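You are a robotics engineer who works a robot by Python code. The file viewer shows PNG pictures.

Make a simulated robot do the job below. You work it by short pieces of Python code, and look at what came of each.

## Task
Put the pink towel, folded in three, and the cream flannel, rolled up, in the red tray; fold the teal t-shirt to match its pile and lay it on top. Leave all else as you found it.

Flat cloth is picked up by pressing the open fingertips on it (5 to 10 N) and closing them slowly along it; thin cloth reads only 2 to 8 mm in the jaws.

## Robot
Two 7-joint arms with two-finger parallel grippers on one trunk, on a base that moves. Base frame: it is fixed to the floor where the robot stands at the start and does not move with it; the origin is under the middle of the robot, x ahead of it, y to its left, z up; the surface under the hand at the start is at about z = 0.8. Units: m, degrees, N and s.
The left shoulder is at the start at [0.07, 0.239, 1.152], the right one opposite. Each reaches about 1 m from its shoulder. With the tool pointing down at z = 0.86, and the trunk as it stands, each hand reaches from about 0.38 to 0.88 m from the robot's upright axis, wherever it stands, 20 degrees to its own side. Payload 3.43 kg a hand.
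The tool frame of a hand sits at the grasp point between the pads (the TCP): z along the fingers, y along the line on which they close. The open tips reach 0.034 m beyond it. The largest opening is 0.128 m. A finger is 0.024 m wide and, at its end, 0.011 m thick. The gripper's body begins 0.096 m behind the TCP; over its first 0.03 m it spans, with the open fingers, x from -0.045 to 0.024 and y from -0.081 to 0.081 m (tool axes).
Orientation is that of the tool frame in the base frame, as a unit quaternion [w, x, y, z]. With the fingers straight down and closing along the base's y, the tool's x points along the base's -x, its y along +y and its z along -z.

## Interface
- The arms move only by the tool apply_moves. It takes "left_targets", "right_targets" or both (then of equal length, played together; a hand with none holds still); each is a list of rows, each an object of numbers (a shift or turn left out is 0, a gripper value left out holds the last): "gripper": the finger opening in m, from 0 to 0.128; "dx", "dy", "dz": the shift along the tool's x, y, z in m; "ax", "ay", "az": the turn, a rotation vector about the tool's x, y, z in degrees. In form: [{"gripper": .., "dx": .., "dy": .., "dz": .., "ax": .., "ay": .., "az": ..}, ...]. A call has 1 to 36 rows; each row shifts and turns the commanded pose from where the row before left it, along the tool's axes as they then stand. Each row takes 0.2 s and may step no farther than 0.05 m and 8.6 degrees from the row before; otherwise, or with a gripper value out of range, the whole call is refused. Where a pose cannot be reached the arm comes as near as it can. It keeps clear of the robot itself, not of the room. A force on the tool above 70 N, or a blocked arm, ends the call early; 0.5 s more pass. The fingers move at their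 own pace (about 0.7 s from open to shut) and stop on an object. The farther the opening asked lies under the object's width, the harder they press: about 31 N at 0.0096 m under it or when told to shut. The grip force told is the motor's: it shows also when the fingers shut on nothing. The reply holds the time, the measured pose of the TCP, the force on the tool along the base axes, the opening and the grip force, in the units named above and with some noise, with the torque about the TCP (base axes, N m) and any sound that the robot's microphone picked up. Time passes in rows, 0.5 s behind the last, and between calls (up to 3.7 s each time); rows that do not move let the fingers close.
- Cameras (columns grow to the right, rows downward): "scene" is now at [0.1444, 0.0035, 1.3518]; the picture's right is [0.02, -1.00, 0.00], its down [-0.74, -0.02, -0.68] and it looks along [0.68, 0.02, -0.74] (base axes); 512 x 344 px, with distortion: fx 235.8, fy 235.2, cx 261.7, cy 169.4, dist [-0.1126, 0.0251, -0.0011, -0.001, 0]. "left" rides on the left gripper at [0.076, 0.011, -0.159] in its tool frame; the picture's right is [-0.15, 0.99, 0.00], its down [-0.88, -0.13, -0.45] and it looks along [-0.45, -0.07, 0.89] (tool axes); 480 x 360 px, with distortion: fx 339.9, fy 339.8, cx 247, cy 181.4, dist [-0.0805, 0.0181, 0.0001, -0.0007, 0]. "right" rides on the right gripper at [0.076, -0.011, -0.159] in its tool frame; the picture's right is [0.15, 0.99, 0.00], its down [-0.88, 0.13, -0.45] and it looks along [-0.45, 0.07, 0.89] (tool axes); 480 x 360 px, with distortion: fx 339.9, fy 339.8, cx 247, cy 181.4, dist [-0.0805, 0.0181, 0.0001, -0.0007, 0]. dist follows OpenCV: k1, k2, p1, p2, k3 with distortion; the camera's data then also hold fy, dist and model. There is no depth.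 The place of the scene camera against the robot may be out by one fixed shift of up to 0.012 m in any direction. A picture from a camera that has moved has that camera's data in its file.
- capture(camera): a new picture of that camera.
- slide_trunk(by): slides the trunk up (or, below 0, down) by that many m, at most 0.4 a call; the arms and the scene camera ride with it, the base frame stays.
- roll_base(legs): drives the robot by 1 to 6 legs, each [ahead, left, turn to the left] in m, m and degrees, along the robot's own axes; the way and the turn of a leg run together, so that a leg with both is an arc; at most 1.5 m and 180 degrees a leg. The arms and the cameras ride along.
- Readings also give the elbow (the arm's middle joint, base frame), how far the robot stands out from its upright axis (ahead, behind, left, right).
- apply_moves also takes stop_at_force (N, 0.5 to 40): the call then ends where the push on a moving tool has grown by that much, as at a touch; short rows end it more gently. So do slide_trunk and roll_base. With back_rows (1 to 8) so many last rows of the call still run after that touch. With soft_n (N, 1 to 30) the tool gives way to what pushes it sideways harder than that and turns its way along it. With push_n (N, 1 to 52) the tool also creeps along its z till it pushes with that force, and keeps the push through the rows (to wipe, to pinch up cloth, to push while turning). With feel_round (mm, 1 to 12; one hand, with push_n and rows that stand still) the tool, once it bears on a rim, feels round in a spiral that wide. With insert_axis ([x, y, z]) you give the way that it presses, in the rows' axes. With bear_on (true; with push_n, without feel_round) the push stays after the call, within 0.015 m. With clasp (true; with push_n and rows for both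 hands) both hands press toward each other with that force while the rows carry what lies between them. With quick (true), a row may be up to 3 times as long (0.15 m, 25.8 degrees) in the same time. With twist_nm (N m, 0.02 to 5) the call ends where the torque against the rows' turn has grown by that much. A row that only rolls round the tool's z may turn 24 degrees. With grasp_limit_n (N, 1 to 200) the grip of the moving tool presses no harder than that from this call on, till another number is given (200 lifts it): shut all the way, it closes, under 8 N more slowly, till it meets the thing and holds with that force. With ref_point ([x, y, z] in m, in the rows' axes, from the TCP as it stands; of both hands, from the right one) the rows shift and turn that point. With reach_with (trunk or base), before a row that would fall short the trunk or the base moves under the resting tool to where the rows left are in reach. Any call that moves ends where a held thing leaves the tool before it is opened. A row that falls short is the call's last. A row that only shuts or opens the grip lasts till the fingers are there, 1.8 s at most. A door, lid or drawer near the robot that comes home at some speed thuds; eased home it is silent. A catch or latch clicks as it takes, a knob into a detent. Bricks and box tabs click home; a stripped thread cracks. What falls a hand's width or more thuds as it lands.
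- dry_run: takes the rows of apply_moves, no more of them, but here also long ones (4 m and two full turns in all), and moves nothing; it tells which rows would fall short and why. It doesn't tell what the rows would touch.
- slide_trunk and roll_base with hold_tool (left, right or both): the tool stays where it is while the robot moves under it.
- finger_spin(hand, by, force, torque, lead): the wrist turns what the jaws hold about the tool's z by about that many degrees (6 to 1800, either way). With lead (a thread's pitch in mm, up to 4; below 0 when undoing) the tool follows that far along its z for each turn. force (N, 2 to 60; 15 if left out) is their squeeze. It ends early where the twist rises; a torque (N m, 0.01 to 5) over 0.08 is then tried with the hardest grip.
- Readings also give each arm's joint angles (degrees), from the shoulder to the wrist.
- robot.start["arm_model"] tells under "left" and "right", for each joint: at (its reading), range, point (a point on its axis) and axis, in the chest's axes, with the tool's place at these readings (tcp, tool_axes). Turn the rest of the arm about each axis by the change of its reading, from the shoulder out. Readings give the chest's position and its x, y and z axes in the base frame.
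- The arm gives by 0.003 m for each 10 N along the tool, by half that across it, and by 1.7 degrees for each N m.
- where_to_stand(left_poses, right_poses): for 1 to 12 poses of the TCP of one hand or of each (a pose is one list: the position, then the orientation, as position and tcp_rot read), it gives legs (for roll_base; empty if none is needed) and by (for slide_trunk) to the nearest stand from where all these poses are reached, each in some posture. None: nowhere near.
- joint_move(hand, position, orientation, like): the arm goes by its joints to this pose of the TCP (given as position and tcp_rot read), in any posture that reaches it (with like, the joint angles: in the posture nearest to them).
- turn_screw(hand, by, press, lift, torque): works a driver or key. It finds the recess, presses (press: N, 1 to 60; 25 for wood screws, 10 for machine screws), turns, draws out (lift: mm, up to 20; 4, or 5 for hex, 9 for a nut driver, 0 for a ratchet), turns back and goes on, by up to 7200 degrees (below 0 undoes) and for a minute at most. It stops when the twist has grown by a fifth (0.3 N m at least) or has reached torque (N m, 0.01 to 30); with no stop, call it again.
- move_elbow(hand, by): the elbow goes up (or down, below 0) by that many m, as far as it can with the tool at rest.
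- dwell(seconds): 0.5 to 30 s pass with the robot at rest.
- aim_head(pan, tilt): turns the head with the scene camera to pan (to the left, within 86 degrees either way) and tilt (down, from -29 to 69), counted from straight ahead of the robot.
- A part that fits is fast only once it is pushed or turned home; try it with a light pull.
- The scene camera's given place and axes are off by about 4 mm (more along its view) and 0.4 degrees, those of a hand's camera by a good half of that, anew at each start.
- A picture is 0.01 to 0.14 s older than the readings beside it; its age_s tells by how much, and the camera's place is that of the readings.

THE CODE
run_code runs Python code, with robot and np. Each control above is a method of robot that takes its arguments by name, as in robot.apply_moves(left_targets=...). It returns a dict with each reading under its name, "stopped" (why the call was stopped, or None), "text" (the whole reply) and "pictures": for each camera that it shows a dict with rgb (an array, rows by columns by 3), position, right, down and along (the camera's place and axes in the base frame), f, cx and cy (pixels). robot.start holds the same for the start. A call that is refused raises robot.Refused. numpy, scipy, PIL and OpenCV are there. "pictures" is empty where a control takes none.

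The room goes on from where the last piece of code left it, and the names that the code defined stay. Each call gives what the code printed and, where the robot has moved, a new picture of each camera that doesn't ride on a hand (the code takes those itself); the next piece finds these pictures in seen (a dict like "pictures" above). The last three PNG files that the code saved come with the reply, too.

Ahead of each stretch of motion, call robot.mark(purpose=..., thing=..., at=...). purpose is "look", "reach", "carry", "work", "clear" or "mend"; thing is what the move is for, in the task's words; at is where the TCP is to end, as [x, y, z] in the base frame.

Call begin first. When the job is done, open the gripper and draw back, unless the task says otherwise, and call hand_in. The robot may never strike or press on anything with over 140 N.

Request:
begin()

```text
The code runs in /workdir/runs/start0.
clock: 0.0
left_position: [0.5283, 0.3231, 0.9711]
left_tcp_rot: [-0.001, 0.0, 1.0, -0.001]
left_force: [0.0, 0.0, 0.0]
left_wrist_torque: [0.0, 0.0, 0.0]
left_width: 0.128
left_finger_force: 0.1
left_joint angles: [91.5, 58.6, -82.4, 116.5, -85.4, 97.6, -121.8]
left_elbow: [0.32, 0.588, 1.163]
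right_position: [0.6668, -0.1028, 0.9713]
right_tcp_rot: [0.0, 0.0, 1.0, 0.0]
right_force: [0.0, 0.0, 0.0]
right_wrist_torque: [0.0, 0.0, 0.0]
right_width: 0.128
right_finger_force: 0.1
right_joint angles: [87.0, 23.0, -75.8, 85.3, -94.1, 102.6, -118.4]
right_elbow: [0.477, -0.378, 1.138]
trunk travel left (down, up): [-0.632, 0.308]
robot x, y, heading: [-0.0006, 0.0017, 0.1]
stands out: [0.72, 0.3, 0.66, 0.46]
chest position: [0.005, 0.0011, 1.1517]
chest axes: [[1.0, 0.0, -0.0044], [0.0, 1.0, -0.001], [0.0044, 0.001, 1.0]]
head pan, tilt: [1.4, 47.1]
at 0 s; pictures: scene
```

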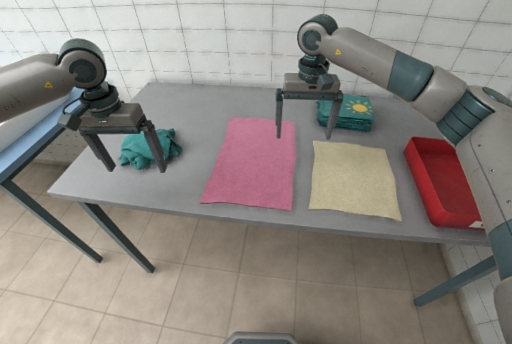

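```python
import numpy as np, cv2
from PIL import Image
print(robot.start.keys())
for k,v in robot.start.items():
    if k not in('pictures','text'): print(k,v)
P={}
for c in ['scene','left','right']:
    r=robot.capture(camera=c)
    p=r['pictures'][c]; P[c]=p
    print(c,{k:v for k,v in p.items() if k!='rgb'})
    im=Image.fromarray(p['rgb']); s=3 if c=='scene' else 2
    im.resize((im.width*s,im.height*s),Image.LANCZOS).save(f'{c}0.png')
```

```text
dict_keys(['stopped', 'text', 'clock', 'left_position', 'left_tcp_rot', 'left_force', 'left_wrist_torque', 'left_width', 'left_finger_force', 'left_joint angles', 'left_elbow', 'right_position', 'right_tcp_rot', 'right_force', 'right_wrist_torque', 'right_width', 'right_finger_force', 'right_joint angles', 'right_elbow', 'trunk travel left (down, up)', 'robot x, y, heading', 'stands out', 'chest position', 'chest axes', 'head pan, tilt', 'pictures', 'arm_model'])
stopped None
clock 0.0
left_position [0.5283, 0.3231, 0.9711]
left_tcp_rot [-0.001, 0.0, 1.0, -0.001]
left_force [0.0, 0.0, 0.0]
left_wrist_torque [0.0, 0.0, 0.0]
left_width 0.128
left_finger_force 0.1
left_joint angles [91.5, 58.6, -82.4, 116.5, -85.4, 97.6, -121.8]
left_elbow [0.32, 0.588, 1.163]
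right_position [0.6668, -0.1028, 0.9713]
right_tcp_rot [0.0, 0.0, 1.0, 0.0]
right_force [0.0, 0.0, 0.0]
right_wrist_torque [0.0, 0.0, 0.0]
right_width 0.128
right_finger_force 0.1
right_joint angles [87.0, 23.0, -75.8, 85.3, -94.1, 102.6, -118.4]
right_elbow [0.477, -0.378, 1.138]
trunk travel left (down, up) [-0.632, 0.308]
robot x, y, heading [-0.0006, 0.0017, 0.1]
stands out [0.72, 0.3, 0.66, 0.46]
chest position [0.005, 0.0011, 1.1517]
chest axes [[1.0, 0.0, -0.0044], [0.0, 1.0, -0.001], [0.0044, 0.001, 1.0]]
head pan, tilt [1.4, 47.1]
arm_model {'left': {'at': [91.48, 58.63, -82.36, 116.48, -85.4, 97.55, -121.79], 'range': [[-66.0, 170.0], [-23.0, 147.0], [-147.0, 147.0], [2.0, 144.0], [-164.0, 164.0], [-115.0, 115.0], [-172.0, 172.0]], 'point': [[0.065, 0.1622, 0.0008], [0.065, 0.2383, 0.0009], [0.1318, 0.348, 0.003], [0.3154, 0.5872, 0.0131], [0.399, 0.5139, 0.0303], [0.5183, 0.321, 0.061], [0.5187, 0.321, 0.006]], 'axis': [[0.0, -1.0, -0.001], [-0.0301, -0.001, 0.9995], [-0.5204, -0.8538, -0.0165], [0.1434, -0.0683, -0.9873], [-0.5214, 0.8427, -0.134], [0.85, 0.5268, 0.0058], [-0.0062, -0.0009, 1.0]], 'slides': [False, False, False, False, False, False, False], 'tcp': [0.5198, 0.3212, -0.175], 'tool_axes': [[-1.0, 0.0, -0.0062], [0.0, 1.0, 0.0009], [0.0062, 0.0009, -1.0]]}, 'right': {'at': [86.96, 22.98, -75.79, 85.35, -94.11, 102.62, -118.44], 'range': [[-66.0, 170.0], [-23.0, 147.0], [-147.0, 147.0], [2.0, 144.0], [-164.0, 164.0], [-115.0, 115.0], [-172.0, 172.0]], 'point': [[0.065, -0.1644, 0.0005], [0.065, -0.2406, 0.0004], [0.1831, -0.2907, -0.0054], [0.4716, -0.3787, -0.0115], [0.5504, -0.3013, 0.0105], [0.6564, -0.105, 0.0616], [0.6569, -0.105, 0.0066]], 'axis': [[0.0, -1.0, -0.001], [-0.0487, 0.001, -0.9988], [0.9196, -0.3903, -0.0452], [-0.0485, -0.227,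 0.9727], [0.4632, 0.8577, 0.2232], [-0.8792, 0.4765, -0.0063], [0.0079, 0.0013, -1.0]], 'slides': [False, False, False, False, False, False, False], 'tcp': [0.6583, -0.1047, -0.1744], 'tool_axes': [[-1.0, 0.0003, -0.0079], [0.0003, 1.0, 0.0013], [0.0079, 0.0013, -1.0]]}}
scene {'position': array([0.1444, 0.0035, 1.3518]), 'right': array([ 2.370e-02, -9.997e-01,  9.000e-04]), 'down': array([-0.7359, -0.0181, -0.6769]), 'along': array([ 0.6767,  0.0154, -0.7361]), 'f': 235.8, 'cx': 261.7, 'cy': 169.4, 'fy': 235.2, 'dist': array([-0.1126,  0.0251, -0.0011, -0.001 ,  0.    ]), 'model': 'radial', 'age_s': 0.032}
left {'position': array([0.4526, 0.3345, 1.1312]), 'right': array([ 1.462e-01,  9.892e-01, -5.000e-04]), 'down': array([ 0.8822, -0.1302,  0.4526]), 'along': array([ 0.4477, -0.0667, -0.8917]), 'f': 339.9, 'cx': 247.0, 'cy': 181.4, 'fy': 339.8, 'dist': array([-0.0805,  0.0181,  0.0001, -0.0007,  0.    ]), 'model': 'radial', 'age_s': 0.042}
right {'position': array([ 0.5897, -0.1139,  1.1307]), 'right': array([-1.463e-01,  9.893e-01,  8.000e-04]), 'down': array([0.8815, 0.13  , 0.4541]), 'along': array([ 0.4492,  0.0672, -0.8909]), 'f': 339.9, 'cx': 247.0, 'cy': 181.4, 'fy': 339.8, 'dist': array([-0.0805,  0.0181,  0.0001, -0.0007,  0.    ]), 'model': 'radial', 'age_s': 0.043}
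at 0 s; pictures: scene0.png, left0.png, right0.png
```

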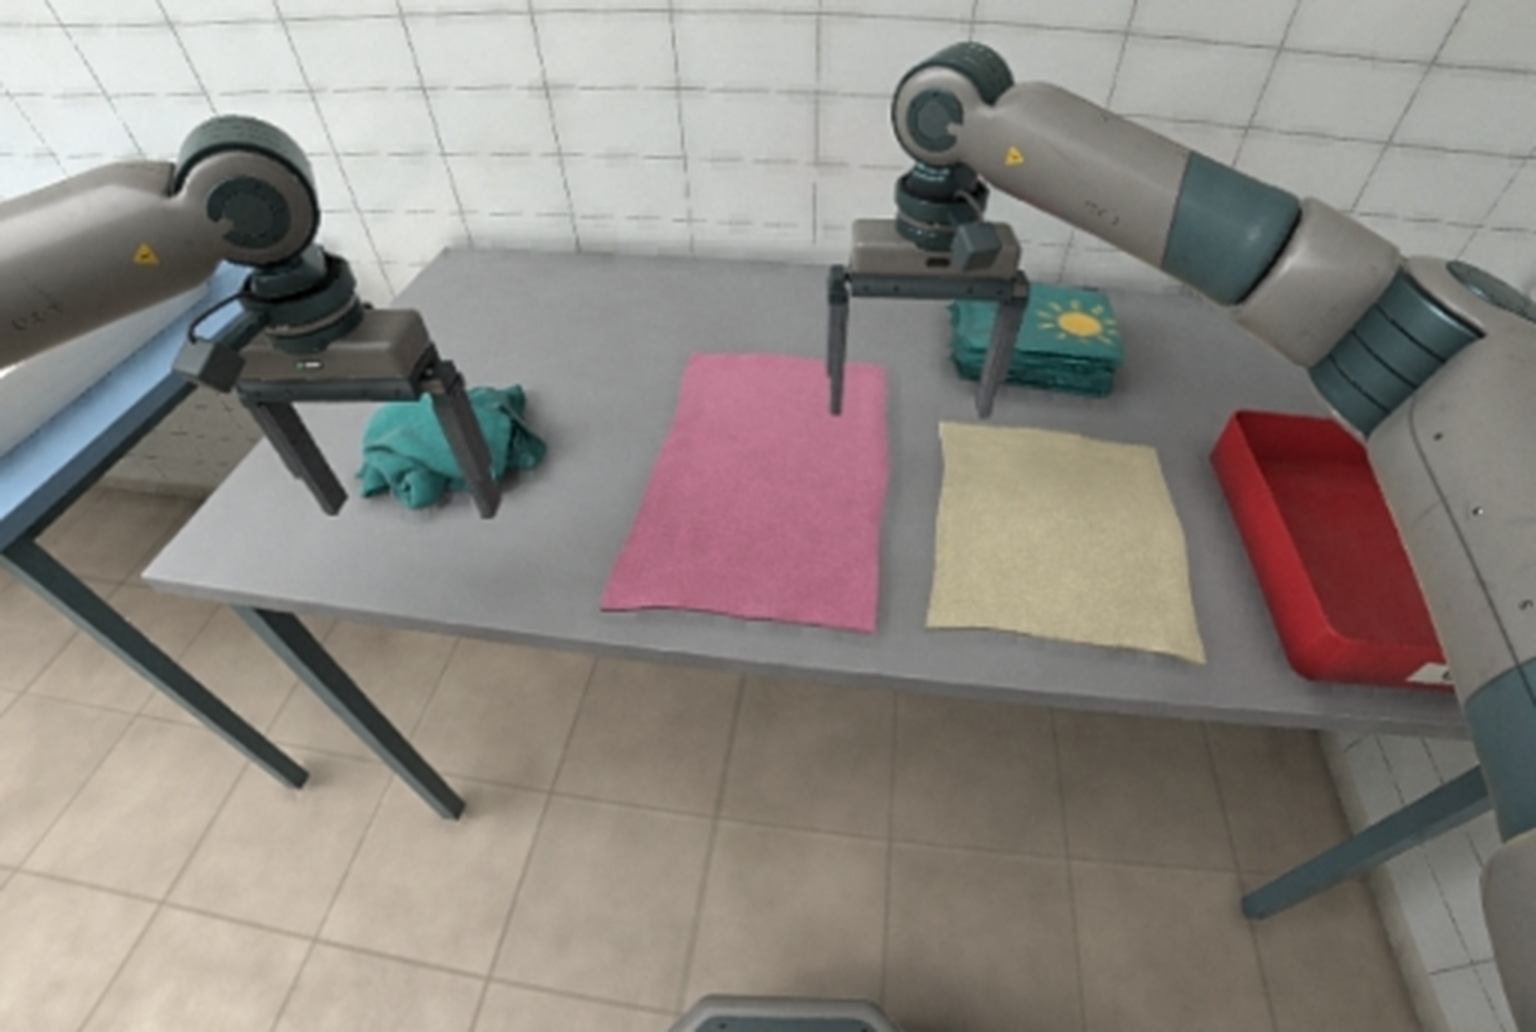

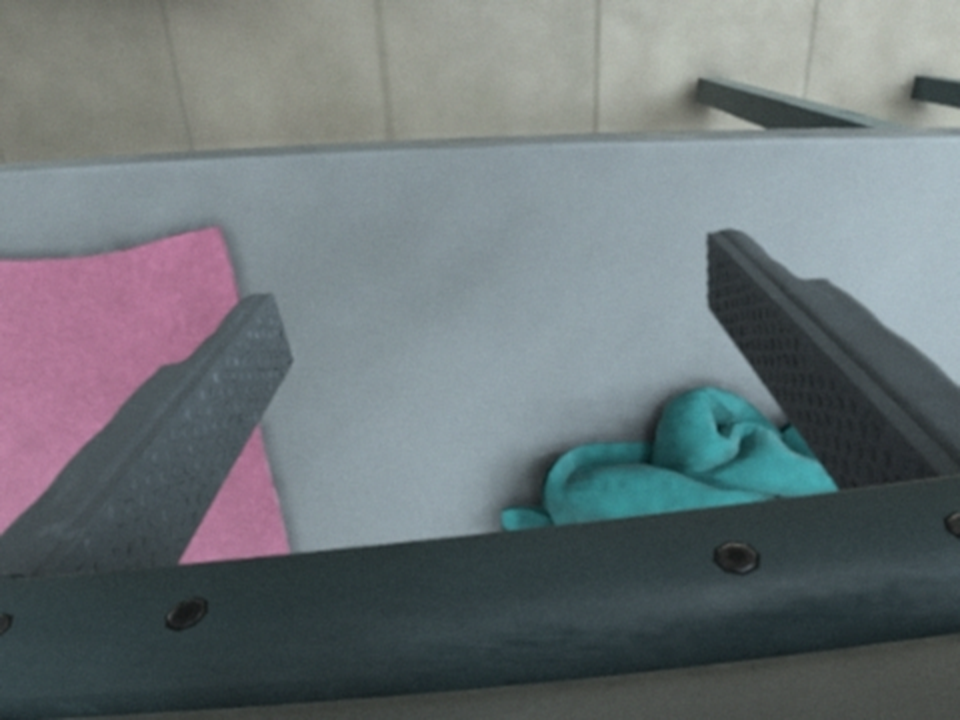

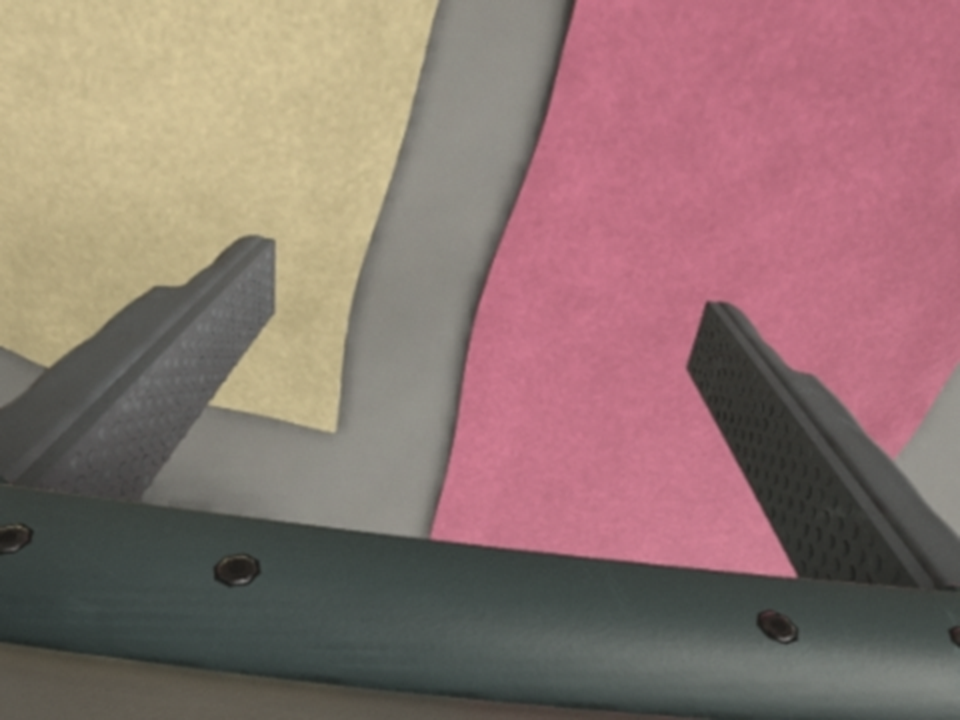

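```python
from scipy.spatial.transform import Rotation as Rot
def Kd(p):
    return np.array([[p['f'],0,p['cx']],[0,p.get('fy',p['f']),p['cy']],[0,0,1.]]), np.array(p.get('dist',np.zeros(5)),float)
def Rcam(p): return np.array([p['right'],p['down'],p['along']],float)
def ray(p,u,v):
    K,d=Kd(p)
    x=cv2.undistortPointsIter(np.array([[[u,v]]],float),K,d,None,None,(3,100,1e-9))[0,0]
    r=Rcam(p).T@np.array([x[0],x[1],1.]); return r/np.linalg.norm(r)
def onz(p,u,v,z):
    r=ray(p,u,v); o=np.array(p['position'],float); return o+r*(z-o[2])/r[2]
def proj(p,X):
    X=np.atleast_2d(np.array(X,float)); K,d=Kd(p)
    c=(X-np.array(p['position']))@Rcam(p).T
    x=c[:,0]/c[:,2]; y=c[:,1]/c[:,2]; r2=x*x+y*y
    k1,k2,p1,p2,k3=d
    rad=1+k1*r2+k2*r2**2+k3*r2**3
    xd=x*rad+2*p1*x*y+p2*(r2+2*x*x); yd=y*rad+p1*(r2+2*y*y)+2*p2*x*y
    uv=np.stack([K[0,0]*xd+K[0,2],K[1,1]*yd+K[1,2]],1)
    uv[(c[:,2]<=0.01)|(r2>4)]=-1e4
    return uv
def tri(obs):
    A=np.zeros((3,3));b=np.zeros(3)
    for p,u,v in obs:
        r=ray(p,u,v);M=np.eye(3)-np.outer(r,r);A+=M;b+=M@np.array(p['position'])
    X=np.linalg.solve(A,b)
    return X,[np.round(proj(p,X)[0]-[u,v],1) for p,u,v in obs]
def ortho(p,z,xr=(0.35,1.15),yr=(-0.85,0.85),res=0.00125,grid=0.05,name=None):
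    xs=np.arange(xr[1],xr[0],-res); ys=np.arange(yr[1],yr[0],-res)
    XX,YY=np.meshgrid(xs,ys,indexing='ij')
    uv=proj(p,np.stack([XX.ravel(),YY.ravel(),np.full(XX.size,z)],1)).reshape(XX.shape+(2,)).astype(np.float32)
    im=cv2.remap(np.ascontiguousarray(p['rgb']),uv[...,0],uv[...,1],cv2.INTER_CUBIC)
    if grid:
        ov=im.copy()
        for x in np.arange(np.ceil(xr[0]/grid)*grid,xr[1],grid):
            i=int(round((xr[1]-x)/res)); cv2.line(ov,(0,i),(im.shape[1],i),(255,255,255),1)
        for y in np.arange(np.ceil(yr[0]/grid)*grid,yr[1],grid):
            j=int(round((yr[1]-y)/res)); cv2.line(ov,(j,0),(j,im.shape[0]),(255,255,255),1)
        im=cv2.addWeighted(ov,0.25,im,0.75,0)
        for x in np.arange(np.ceil(xr[0]/grid)*grid,xr[1],grid):
            i=int(round((xr[1]-x)/res)); cv2.putText(im,f'{x:.2f}',(2,i+4),0,0.4,(255,255,0),1)
        for y in np.arange(np.ceil(yr[0]/grid)*grid,yr[1],grid):
            j=int(round((yr[1]-y)/res)); cv2.putText(im,f'{y:.2f}',(j-18,12),0,0.35,(255,255,0),1)
    if name: Image.fromarray(im).save(name)
    return im
def crop(p,box,s,name):
    im=Image.fromarray(p['rgb']).crop(box); im.resize((im.width*s,im.height*s),Image.BICUBIC).save(name)
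def up(p,s,name):
    im=Image.fromarray(p['rgb']); im.resize((im.width*s,im.height*s),Image.BICUBIC).save(name)
f3=lambda a:(a+0.5)/3-0.5; f2=lambda a:(a+0.5)/2-0.5
print(tri([(P['scene'],f3(601),f3(609)),(P['left'],f2(218),f2(226))]))
print(tri([(P['scene'],f3(939),f3(422)),(P['right'],f2(336),f2(433))]))
ortho(P['scene'],0.8,name='o.png')
crop(P['scene'],(300,80,400,150),10,'pile.png')
crop(P['scene'],(105,110,205,185),10,'shirt.png')
```

```text
(array([0.51984107, 0.18563792, 0.80164342]), [array([ 0.4, -0.6]), array([ 0.7, -1.9])])
(array([ 0.83674905, -0.17724678,  0.76808518]), [array([0.4, 0.1]), array([1.2, 0.5])])
at 0 s; pictures: o.png, pile.png, shirt.png
```

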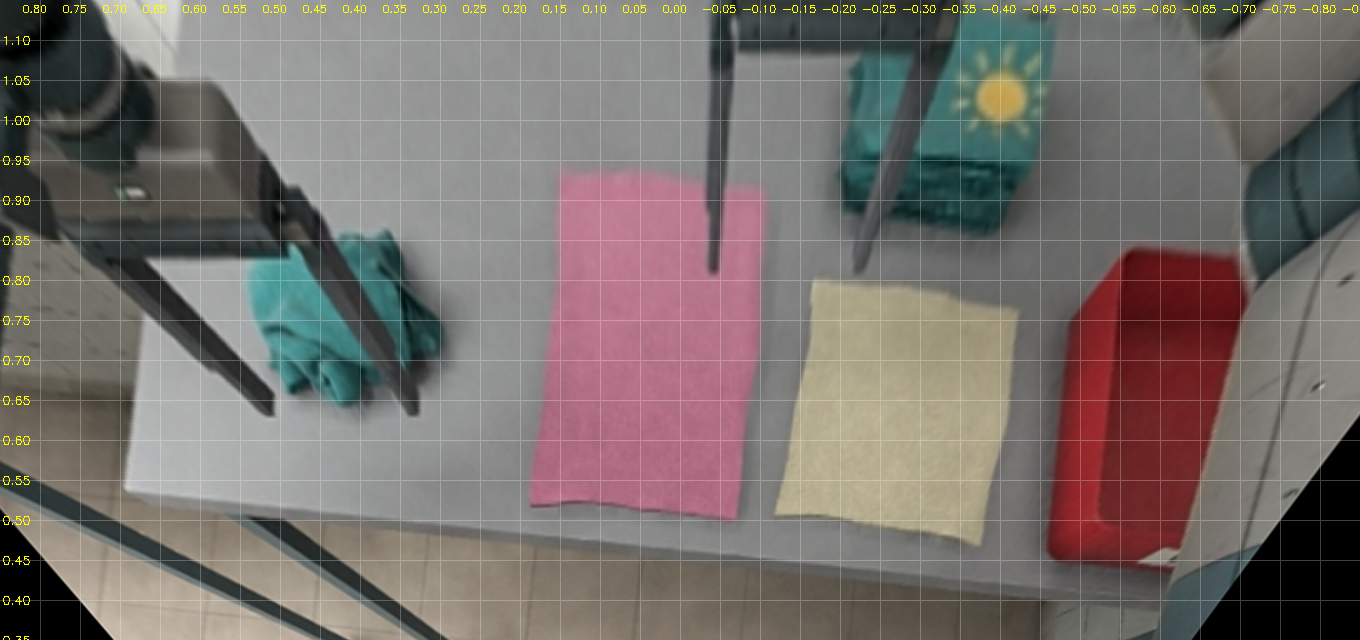

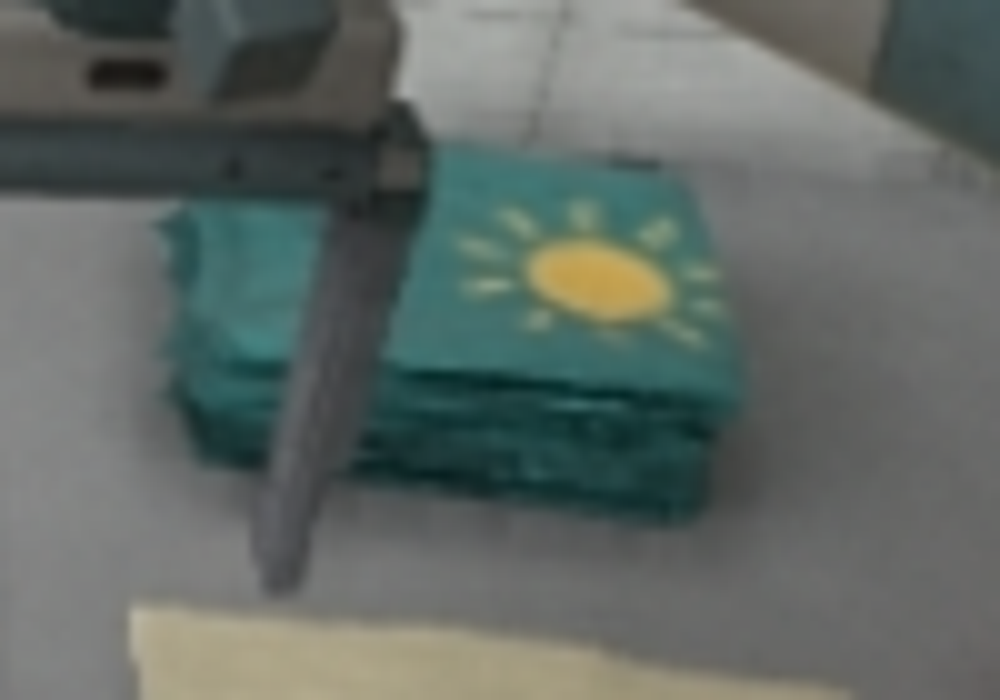

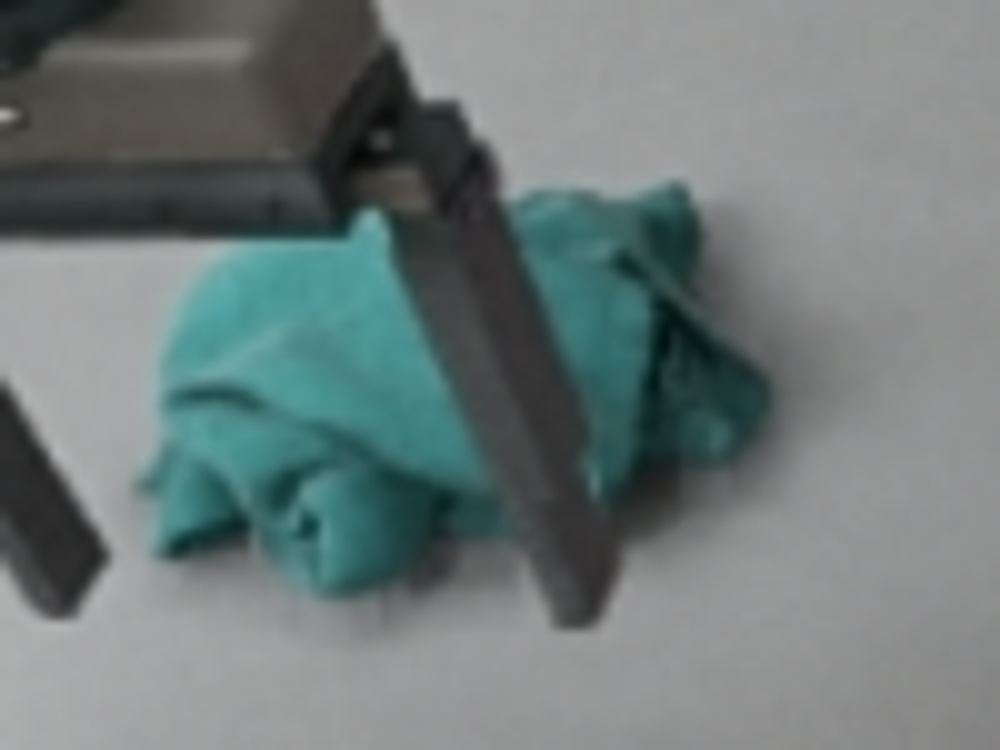

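```python
import time
s=P['scene']
def S(u,v,z): return np.round(onz(s,f3(u),f3(v),z),3)
print('towel',[S(*a,0.802) for a in [(601,609),(874,632),(886,366),(689,353)]])
print('flannel',[S(*a,0.802) for a in [(927,626),(1205,662),(1156,448),(939,422)]])
print('table',[S(*a,0.80) for a in [(143,574),(1460,728),(447,248),(1200,298)]])
print('wall R floor',[S(*a,0.0) for a in [(1318,735),(1425,1025)]])
print('legs',[S(*a,0.0) for a in [(455,815),(1255,915),(300,785)]])
print('base front',[S(*a,0.3) for a in [(705,997),(875,1000)]])
for z in (0.85,0.86,0.87,0.88):
    print(z,'tray rim',[S(*a,z) for a in [(1238,411),(1211,458),(1340,420),(1335,640),(1440,655)]])
print('tray bottom',[S(*a,0.80) for a in [(1211,458),(1292,672),(1310,681),(1450,692),(1262,460),(1370,470)]])
crop(s,(390,125,512,250),8,'tray.png')
ortho(P['right'],0.802,xr=(0.45,0.95),yr=(-0.45,0.25),res=0.0008,name='or.png');
```

```text
towel [array([0.517, 0.186, 0.802]), array([ 0.499, -0.069,  0.802]), array([ 0.908, -0.11 ,  0.802]), array([0.931, 0.151, 0.802])]
flannel [array([ 0.506, -0.119,  0.802]), array([ 0.468, -0.373,  0.802]), array([ 0.759, -0.423,  0.802]), array([ 0.797, -0.165,  0.802])]
table [array([0.54 , 0.693, 0.8  ]), array([ 0.398, -0.597,  0.8  ]), array([1.243, 0.607, 0.8  ]), array([ 1.118, -0.623,  0.8  ])]
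wall R floor [array([ 0.758, -1.117,  0.   ]), array([ 0.233, -1.069,  0.   ])]
legs [array([0.572, 0.647, 0.   ]), array([ 0.412, -0.836,  0.   ]), array([0.608, 0.988, 0.   ])]
base front [array([0.259, 0.108, 0.3  ]), array([ 0.26 , -0.109,  0.3  ])]
0.85 tray rim [array([ 0.775, -0.512,  0.85 ]), array([ 0.692, -0.444,  0.85 ]), array([ 0.765, -0.639,  0.85 ]), array([ 0.461, -0.472,  0.85 ]), array([ 0.444, -0.567,  0.85 ])]
0.86 tray rim [array([ 0.762, -0.501,  0.86 ]), array([ 0.681, -0.435,  0.86 ]), array([ 0.752, -0.626,  0.86 ]), array([ 0.454, -0.462,  0.86 ]), array([ 0.438, -0.555,  0.86 ])]
0.87 tray rim [array([ 0.75 , -0.491,  0.87 ]), array([ 0.67 , -0.426,  0.87 ]), array([ 0.74 , -0.614,  0.87 ]), array([ 0.448, -0.453,  0.87 ]), array([ 0.432, -0.544,  0.87 ])]
0.88 tray rim [array([ 0.737, -0.481,  0.88 ]), array([ 0.659, -0.417,  0.88 ]), array([ 0.728, -0.601,  0.88 ]), array([ 0.442, -0.443,  0.88 ]), array([ 0.426, -0.533,  0.88 ])]
tray bottom [array([ 0.747, -0.489,  0.8  ]), array([ 0.458, -0.457,  0.8  ]), array([ 0.448, -0.471,  0.8  ]), array([ 0.434, -0.609,  0.8  ]), array([ 0.745, -0.554,  0.8  ]), array([ 0.733, -0.693,  0.8  ])]
at 0 s; pictures: tray.png, or.png
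```

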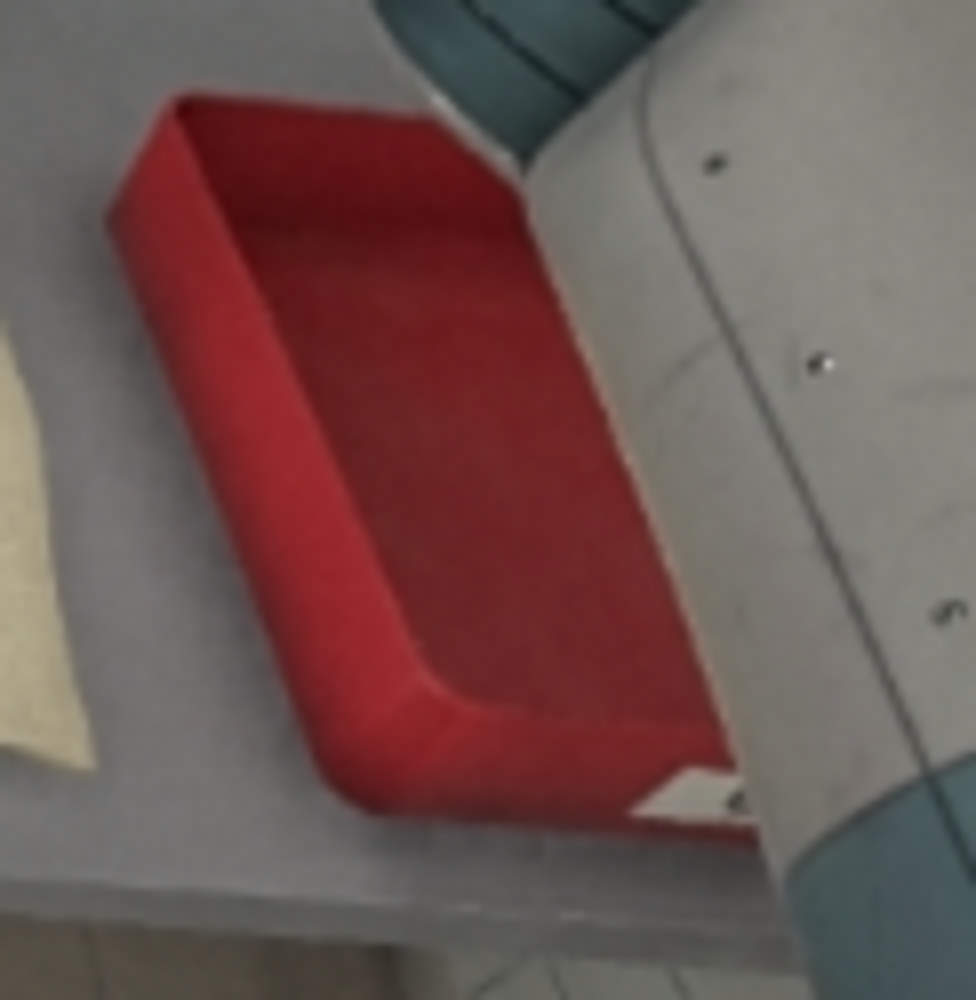

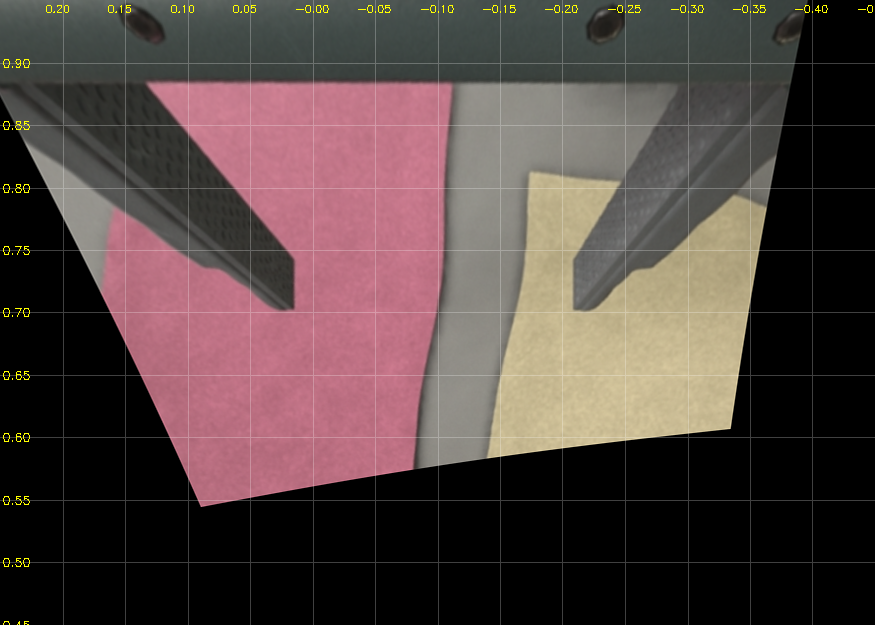

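```python
def q2R(q): return Rot.from_quat([q[1],q[2],q[3],q[0]]).as_matrix()
def R2q(R):
    q=Rot.from_matrix(R).as_quat(); return [q[3],q[0],q[1],q[2]]
st=robot.start
def tips(st,h):
    p=np.array(st[h+'_position']);R=q2R(st[h+'_tcp_rot']);w=st[h+'_width']
    out=[]
    for sy in(-1,1):
        for a,b in [(-1,0),(1,0),(1,1),(-1,1)]:
            out.append(p+R@np.array([0.012*a,sy*(w/2+0.011*b),0.034]))
    return np.array(out)
def overlay(p,pts,box,s,name=None):
    im=np.array(Image.fromarray(p['rgb']).crop(box).resize(((box[2]-box[0])*s,(box[3]-box[1])*s),Image.BICUBIC))
    for u,v in proj(p,pts):
        cv2.circle(im,(int((u-box[0]+.5)*s),int((v-box[1]+.5)*s)),2,(255,0,0),-1)
    if name: Image.fromarray(im).save(name)
    return im
a=overlay(s,tips(st,'left'),(95,145,180,185),12)
b=overlay(s,tips(st,'right'),(262,110,347,150),12)
Image.fromarray(np.vstack([a,b])).save('tips.png')
a=overlay(P['left'],tips(st,'left'),(80,80,420,220),3)
b=overlay(P['right'],tips(st,'right'),(80,80,420,220),3)
Image.fromarray(np.vstack([a,b])).save('tips2.png')
```

```text
at 0 s; pictures: tips.png, tips2.png
```

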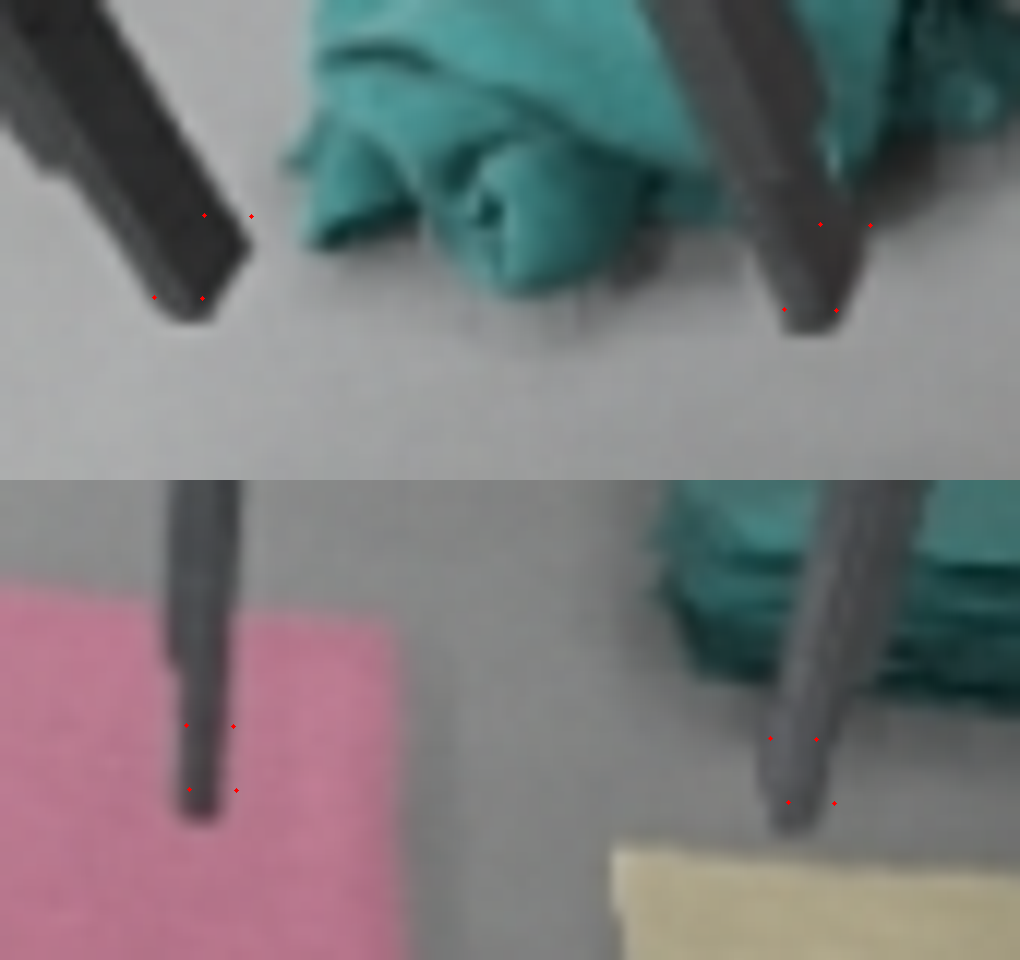

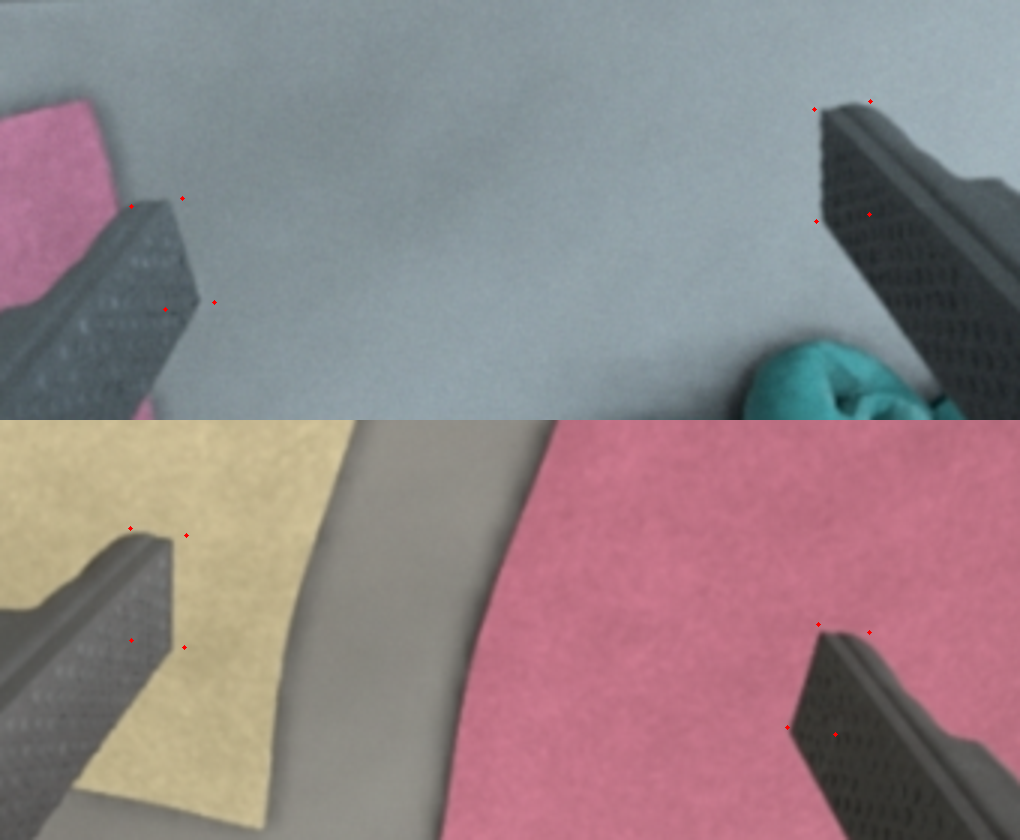

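```python
from scipy.optimize import least_squares
def corr(p,c):
    q=dict(p); R=Rcam(p); 
    q['position']=np.array(p['position'])+HEADYAW(p)@c[:3]
    R2=Rot.from_rotvec(c[3:6]).as_matrix()@R
    q['right'],q['down'],q['along']=R2; return q
BASEYAW=0.0
def HEADYAW(p): return Rot.from_euler('z',BASEYAW,degrees=True).as_matrix()
TL=tips(st,'left');TR=tips(st,'right')
print(np.round(TL,3));print(np.round(TR,3))
def c12(u,v,b): return ((u+.5)/12-.5+b[0],(v+.5)/12-.5+b[1])
# idx: 0 far-inner(-y),1 near-inner,2 near-outer,3 far-outer ; 4..7 for +y finger
obs=[((TL[5]+TL[6])/2,c12(185,322,(95,145))),(TL[4],c12(252,246,(95,145))),((TL[1]+TL[2])/2,c12(810,334,(95,145))),
     ((TR[5]+TR[6])/2,c12(200,822-480,(262,110))),((TR[1]+TR[2])/2,c12(794,833-480,(262,110)))]
pairs=[((f3(601),f3(609)),P['left'],(f2(218),f2(226))),((f3(939),f3(422)),P['right'],(f2(336),f2(433)))]
def res(c):
    q=corr(s,c); r=[]
    for X,uv in obs: r+=list((proj(q,X)[0]-uv)/0.5)
    for uv,ph,uv2 in pairs: r+=list((proj(q,onz(ph,*uv2,c[6]))[0]-uv)/0.9)
    r+=list(c[:3]/0.008)+list(c[3:6]/np.radians(0.4))+[(c[6]-0.803)/0.005]
    return np.array(r)
sol=least_squares(res,np.r_[np.zeros(6),0.802]); CC=sol.x; print(np.round(CC,4),np.round(res(CC),1))
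sc=corr(s,CC)
def S(u,v,z): return np.round(onz(sc,f3(u),f3(v),z),3)
print('towel',[S(*a,0.802) for a in [(601,609),(874,632),(886,366),(689,353)]])
print('flannel',[S(*a,0.802) for a in [(927,626),(1205,662),(1156,448),(939,422)]])
print('table',[S(*a,0.80) for a in [(143,574),(1460,718),(447,248),(1200,298)]])
```

```text
[[0.54  0.259 0.937]
 [0.516 0.259 0.937]
 [0.516 0.248 0.937]
 [0.54  0.248 0.937]
 [0.54  0.387 0.937]
 [0.516 0.387 0.937]
 [0.516 0.398 0.937]
 [0.54  0.398 0.937]]
[[ 0.679 -0.167  0.937]
 [ 0.655 -0.167  0.937]
 [ 0.655 -0.178  0.937]
 [ 0.679 -0.178  0.937]
 [ 0.679 -0.039  0.937]
 [ 0.655 -0.039  0.937]
 [ 0.655 -0.028  0.937]
 [ 0.679 -0.028  0.937]]
[-0.0014 -0.0013  0.0065 -0.0046 -0.0019  0.0012  0.8035] [-0.4  0.2  0.5 -0.7 -0.1  0.5  0.  -0.2 -0.1  0.2  0.1  0.6  0.4 -0.8
 -0.2 -0.2  0.8 -0.7 -0.3  0.2  0.1]
towel [array([0.524, 0.186, 0.802]), array([ 0.505, -0.073,  0.802]), array([ 0.924, -0.115,  0.802]), array([0.946, 0.151, 0.802])]
flannel [array([ 0.513, -0.123,  0.802]), array([ 0.474, -0.382,  0.802]), array([ 0.772, -0.434,  0.802]), array([ 0.81 , -0.171,  0.802])]
table [array([0.547, 0.699, 0.8  ]), array([ 0.413, -0.616,  0.8  ]), array([1.265, 0.615, 0.8  ]), array([ 1.141, -0.64 ,  0.8  ])]
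at 0 s; pictures: none, as the robot has not moved
```

```python
from scipy.spatial.transform import Slerp
from scipy.interpolate import PchipInterpolator, CubicSpline
ST=dict(robot.start)
LOG=[]
def upd(r,show=True):
    global ST,BASEYAW
    for k,v in r.items():
        if k not in('pictures',): ST[k]=v
    BASEYAW=ST['robot x, y, heading'][2]
    if show:
        print('t',ST['clock'],'stopped:',r.get('stopped'))
        for h in('left','right'):
            print(' ',h,ST[h+'_position'],'F',ST[h+'_force'],'w',ST[h+'_width'],'g',ST[h+'_finger_force'],'q',ST[h+'_joint angles'])
        known=set(robot.start.keys())
        ex={k:v for k,v in r.items() if k not in known}
        if ex: print('  extra',ex)
    return r
def pose(h): return np.array(ST[h+'_position'],float),q2R(ST[h+'_tcp_rot'])
R0=np.array([[-1,0,0],[0,1,0],[0,0,-1.]])
def Rz(a): return Rot.from_euler('z',a,degrees=True).as_matrix()
def Rv(ax,a): ax=np.array(ax,float); return Rot.from_rotvec(ax/np.linalg.norm(ax)*np.radians(a)).as_matrix()
def ori(yaw,fwd=0,side=0):
    # yaw about z; fwd>0: fingers point toward the yawed +x; side>0: fingers point toward yawed +y
    return Rz(yaw)@Rv([0,1,0],-fwd)@Rv([1,0,0],side)@R0
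def tcp_from_tip(tip,R): return np.array(tip,float)-0.034*R[:,2]
def to_rows(p0,R_0,seq):
    rows=[];p,R=p0,R_0
    for (q,Q,g) in seq:
        d=R.T@(q-p); a=np.degrees(Rot.from_matrix(R.T@Q).as_rotvec())
        row=dict(dx=float(d[0]),dy=float(d[1]),dz=float(d[2]),ax=float(a[0]),ay=float(a[1]),az=float(a[2]))
        if g is not None: row['gripper']=float(np.clip(g,0,0.128))
        rows.append(row);p,R=q,Q
    return rows
def plan(keys,v=0.04,w=7.5,ease=True,n=None):
    # keys: {hand:[(pos,R,grip),...]} same length; first key = present pose. returns dense sequences
    hs=list(keys); m=len(keys[hs[0]])
    seg=np.zeros(m-1)
    for h in hs:
        for i in range(m-1):
            a,b=keys[h][i],keys[h][i+1]
            seg[i]=max(seg[i],np.linalg.norm(np.array(b[0])-a[0])/v,np.degrees(Rot.from_matrix(a[1].T@b[1]).magnitude())/w,0.3)
    T=np.r_[0,np.cumsum(seg)]
    N=n or int(np.ceil(T[-1]+(1.5 if ease else 0)))
    while True:
        u=np.arange(1,N+1)/N
        if ease and N>3:
            sp=np.ones(N); sp[0]=0.5; sp[-1]=0.35; sp[-2]=0.75; u=np.cumsum(sp)/sp.sum()
        t=np.clip(u*T[-1],0,T[-1]); out={}; ok=True
        for h in hs:
            Pp=PchipInterpolator(T,np.array([k[0] for k in keys[h]],float))(t)
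            Rr=Slerp(T,Rot.from_matrix([k[1] for k in keys[h]]))(t).as_matrix()
            gs=[k[2] for k in keys[h]]
            if all(g is None for g in gs): G=[None]*N
            else:
                gs=list(gs)
                if gs[0] is None: gs[0]=GRIP[h]
                for i in range(1,m):
                    if gs[i] is None: gs[i]=gs[i-1]
                G=list(np.interp(t,T,gs)); last=GRIP[h]
                for i in range(N):
                    rem=abs(gs[-1]-G[i])
                    if abs(G[i]-last)<0.0035 and not(i==N-1 and abs(G[i]-last)>1e-6): G[i]=None
                    else:
                        if rem<0.0035: G[i]=gs[-1]
                        last=G[i]
            out[h]=list(zip(Pp,Rr,G))
            pp=np.vstack([keys[h][0][0],Pp]); rr=Rot.from_matrix(np.concatenate([[keys[h][0][1]],Rr]))
            if np.linalg.norm(np.diff(pp,axis=0),axis=1).max()>0.049 or np.degrees((rr[:-1].inv()*rr[1:]).magnitude()).max()>8.5: ok=False
        if ok: return out
        N+=1
GRIP={'left':0.128,'right':0.128}
def mkrows(seqs): return {h+'_targets':to_rows(*pose(h),seqs[h]) for h in seqs}
def keys0(**kw): return {h:[pose(h)+(None,)]+[(np.array(k[0],float),k[1],k[2] if len(k)>2 else None) for k in kw[h]] for h in kw if kw[h]}
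def runseq(seqs,show=True,**opt):
    rows=mkrows(seqs); N=len(next(iter(rows.values()))); 
    for i in range(0,N,36):
        part={k:v[i:i+36] for k,v in rows.items()}
        r=robot.apply_moves(**part,**opt); upd(r,show and (i+36>=N or r['stopped']))
        for k,v in part.items():
            for row in v:
                if 'gripper' in row: GRIP[k.split('_')[0]]=row['gripper']
        if r['stopped']: break
    return r
def go(left=None,right=None,v=0.04,w=7.5,n=None,show=True,**opt):
    return runseq(plan(keys0(left=left,right=right),v,w,n=n),show,**opt)
def dry(left=None,right=None,v=0.045,w=8):
    rows=mkrows(plan(keys0(left=left,right=right),v,w,ease=False))
    N=len(next(iter(rows.values())))
    if N>36:
        k=keys0(left=left,right=right); sq=plan(k,v,w,ease=False); idx=np.unique(np.round(np.linspace(0,N-1,36)).astype(int))
        rows=mkrows({h:[sq[h][i] for i in idx] for h in sq})
    r=robot.dry_run(**rows); print(N,'rows:',r['text']); return r
def cap(c):
    r=robot.capture(camera=c); upd(r,False); p=r['pictures'][c]
    return corr(p,CC) if c=='scene' else p
# arm model
AM=robot.start['arm_model']
def fk(h,q):
    m=AM[h]; Rr=np.eye(3); t=np.zeros(3); pts=[]
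    for i in range(7):
        a=np.array(m['axis'][i]); a/=np.linalg.norm(a); p=np.array(m['point'][i])
        pts.append(Rr@p+t)
        Q=Rot.from_rotvec(a*np.radians(q[i]-m['at'][i])).as_matrix()
        t=t+Rr@(p-Q@p); Rr=Rr@Q
    return Rr@np.array(m['tcp'])+t, Rr@np.array(m['tool_axes']).T, np.array(pts)
def ik(h,p,R,base,q0=None,tz=None,tries=4):
    x,y,yaw=base; cz=tz if tz else ST['chest position'][2]
    Rb=Rz(yaw); pl=Rb.T@(np.array(p)-[x,y,cz])-[0.0085,0,0.005]*np.array([1,0,-1]); Rl=Rb.T@R
    lo,hi=np.array(AM[h]['range']).T; q0=np.array(q0 if q0 is not None else ST[h+'_joint angles'],float)
    best=None; rng=np.random.default_rng(0)
    for k in range(tries):
        qs=np.clip(q0+(rng.normal(0,25,7) if k else 0),lo+4,hi-4)
        def f(q):
            a,B,_=fk(h,q); return np.r_[(a-pl)*1000,np.degrees(Rot.from_matrix(B.T@Rl).as_rotvec())*3,(q-q0)*0.01]
        so=least_squares(f,qs,bounds=(lo+3,hi-3),max_nfev=60)
        e=np.linalg.norm(so.fun[:6])
        if best is None or e<best[0]: best=(e,so.x)
        if e<1: break
    return round(best[0],1),np.round(best[1])
print(fk('left',AM['left']['at'])[:2])
base=(0.125,0.07,-5)
for h,y in(('left',0.13),('right',-0.06)):
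    for x,fw in [(0.535,0),(0.535,25),(0.535,45),(0.79,0),(0.79,-20),(0.79,-35),(0.92,0),(0.92,-15),(0.66,45),(0.66,60)]:
        R=ori(-5,fw); print(h,x,fw,ik(h,tcp_from_tip([x,y,0.803],R),R,base))
```

```text
(array([ 0.5198,  0.3212, -0.175 ]), array([[-1.0e+00,  0.0e+00,  6.2e-03],
       [ 0.0e+00,  1.0e+00,  9.0e-04],
       [-6.2e-03,  9.0e-04, -1.0e+00]]))
left 0.535 0 (np.float64(0.0), array([  75.,   31.,  -88.,  134., -103.,   94.,  -77.]))
left 0.535 25 (np.float64(33.9), array([  91.,   18., -112.,  141., -118.,   91.,  -53.]))
left 0.535 45 (np.float64(55.0), array([  97.,  -15., -138.,  141., -125.,  102.,   -9.]))
left 0.79 0 (np.float64(0.0), array([  82.,   26.,  -89.,   88.,  -97.,   87., -118.]))
left 0.79 -20 (np.float64(0.0), array([  81.,   17.,  -87.,   61.,  -83.,  100., -135.]))
left 0.79 -35 (np.float64(0.0), array([  81.,    3.,  -94.,   28.,  -75.,  112., -153.]))
left 0.92 0 (np.float64(0.0), array([  83.,   13.,  -89.,   48.,  -94.,   86., -144.]))
left 0.92 -15 (np.float64(16.2), array([  85.,   -4., -109.,   10.,  -70.,   93., -167.]))
left 0.66 45 (np.float64(0.0), array([  69.,   31., -100.,  140., -161.,  105.,  -76.]))
left 0.66 60 (np.float64(7.3), array([  94.,    5., -144.,  140., -161.,  108.,  -27.]))
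right 0.535 0 (np.float64(0.0), array([  70.,   30.,  -81.,  131., -104.,  100.,  -81.]))
right 0.535 25 (np.float64(24.3), array([  68.,   24.,  -89.,  141., -126.,  112.,  -69.]))
right 0.535 45 (np.float64(47.8), array([  89.,   -2., -129.,  141., -133.,  112.,  -25.]))
right 0.79 0 (np.float64(0.0), array([  77.,   19.,  -81.,   81., -102.,   93., -119.]))
right 0.79 -20 (np.float64(0.0), array([  78.,    9.,  -79.,   51.,  -91.,  105., -136.]))
right 0.79 -35 (np.float64(9.8), array([  82.,   -8., -102.,   10.,  -70.,  111., -161.]))
right 0.92 0 (np.float64(0.0), array([  82.,   -0.,  -82.,   31., -101.,   87., -149.]))
right 0.92 -15 (np.float64(33.2), array([  85.,   -8., -104.,   10.,  -74.,   89., -162.]))
right 0.66 45 (np.float64(0.0), array([  65.,   28.,  -95.,  136., -161.,  106.,  -80.]))
right 0.66 60 (np.float64(0.6), array([  96.,    3., -144.,  137., -161.,  104.,  -27.]))
at 0 s; pictures: none, as the robot has not moved
```

```python
robot.mark(purpose='reach',thing='pink towel',at=[0.535,0.15,0.84])
r=upd(robot.roll_base(legs=[[0.115,0.07,-5]]))
print(ST['robot x, y, heading'],ST['stands out'])
s1=cap('scene'); l1=cap('left'); r1=cap('right')
ortho(s1,0.803,xr=(0.35,1.2),name='o.png'); up(l1,2,'l.png'); up(r1,2,'r.png')
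```

```text
t 1.8 stopped: None
  left [0.6743, 0.3425, 0.9701] F [0.1, -0.1, -0.3] w 0.128 g 0.0 q [91.4, 58.6, -82.4, 116.3, -85.3, 97.5, -121.9]
  right [0.7758, -0.0935, 0.9706] F [0.1, 0.2, 0.0] w 0.128 g 0.0 q [87.0, 22.9, -75.8, 85.1, -94.1, 102.7, -118.5]
[0.1163, 0.0672, -4.9] [0.72, 0.3, 0.66, 0.46]
at 2 s; pictures: scene, o.png, l.png, r.png
```

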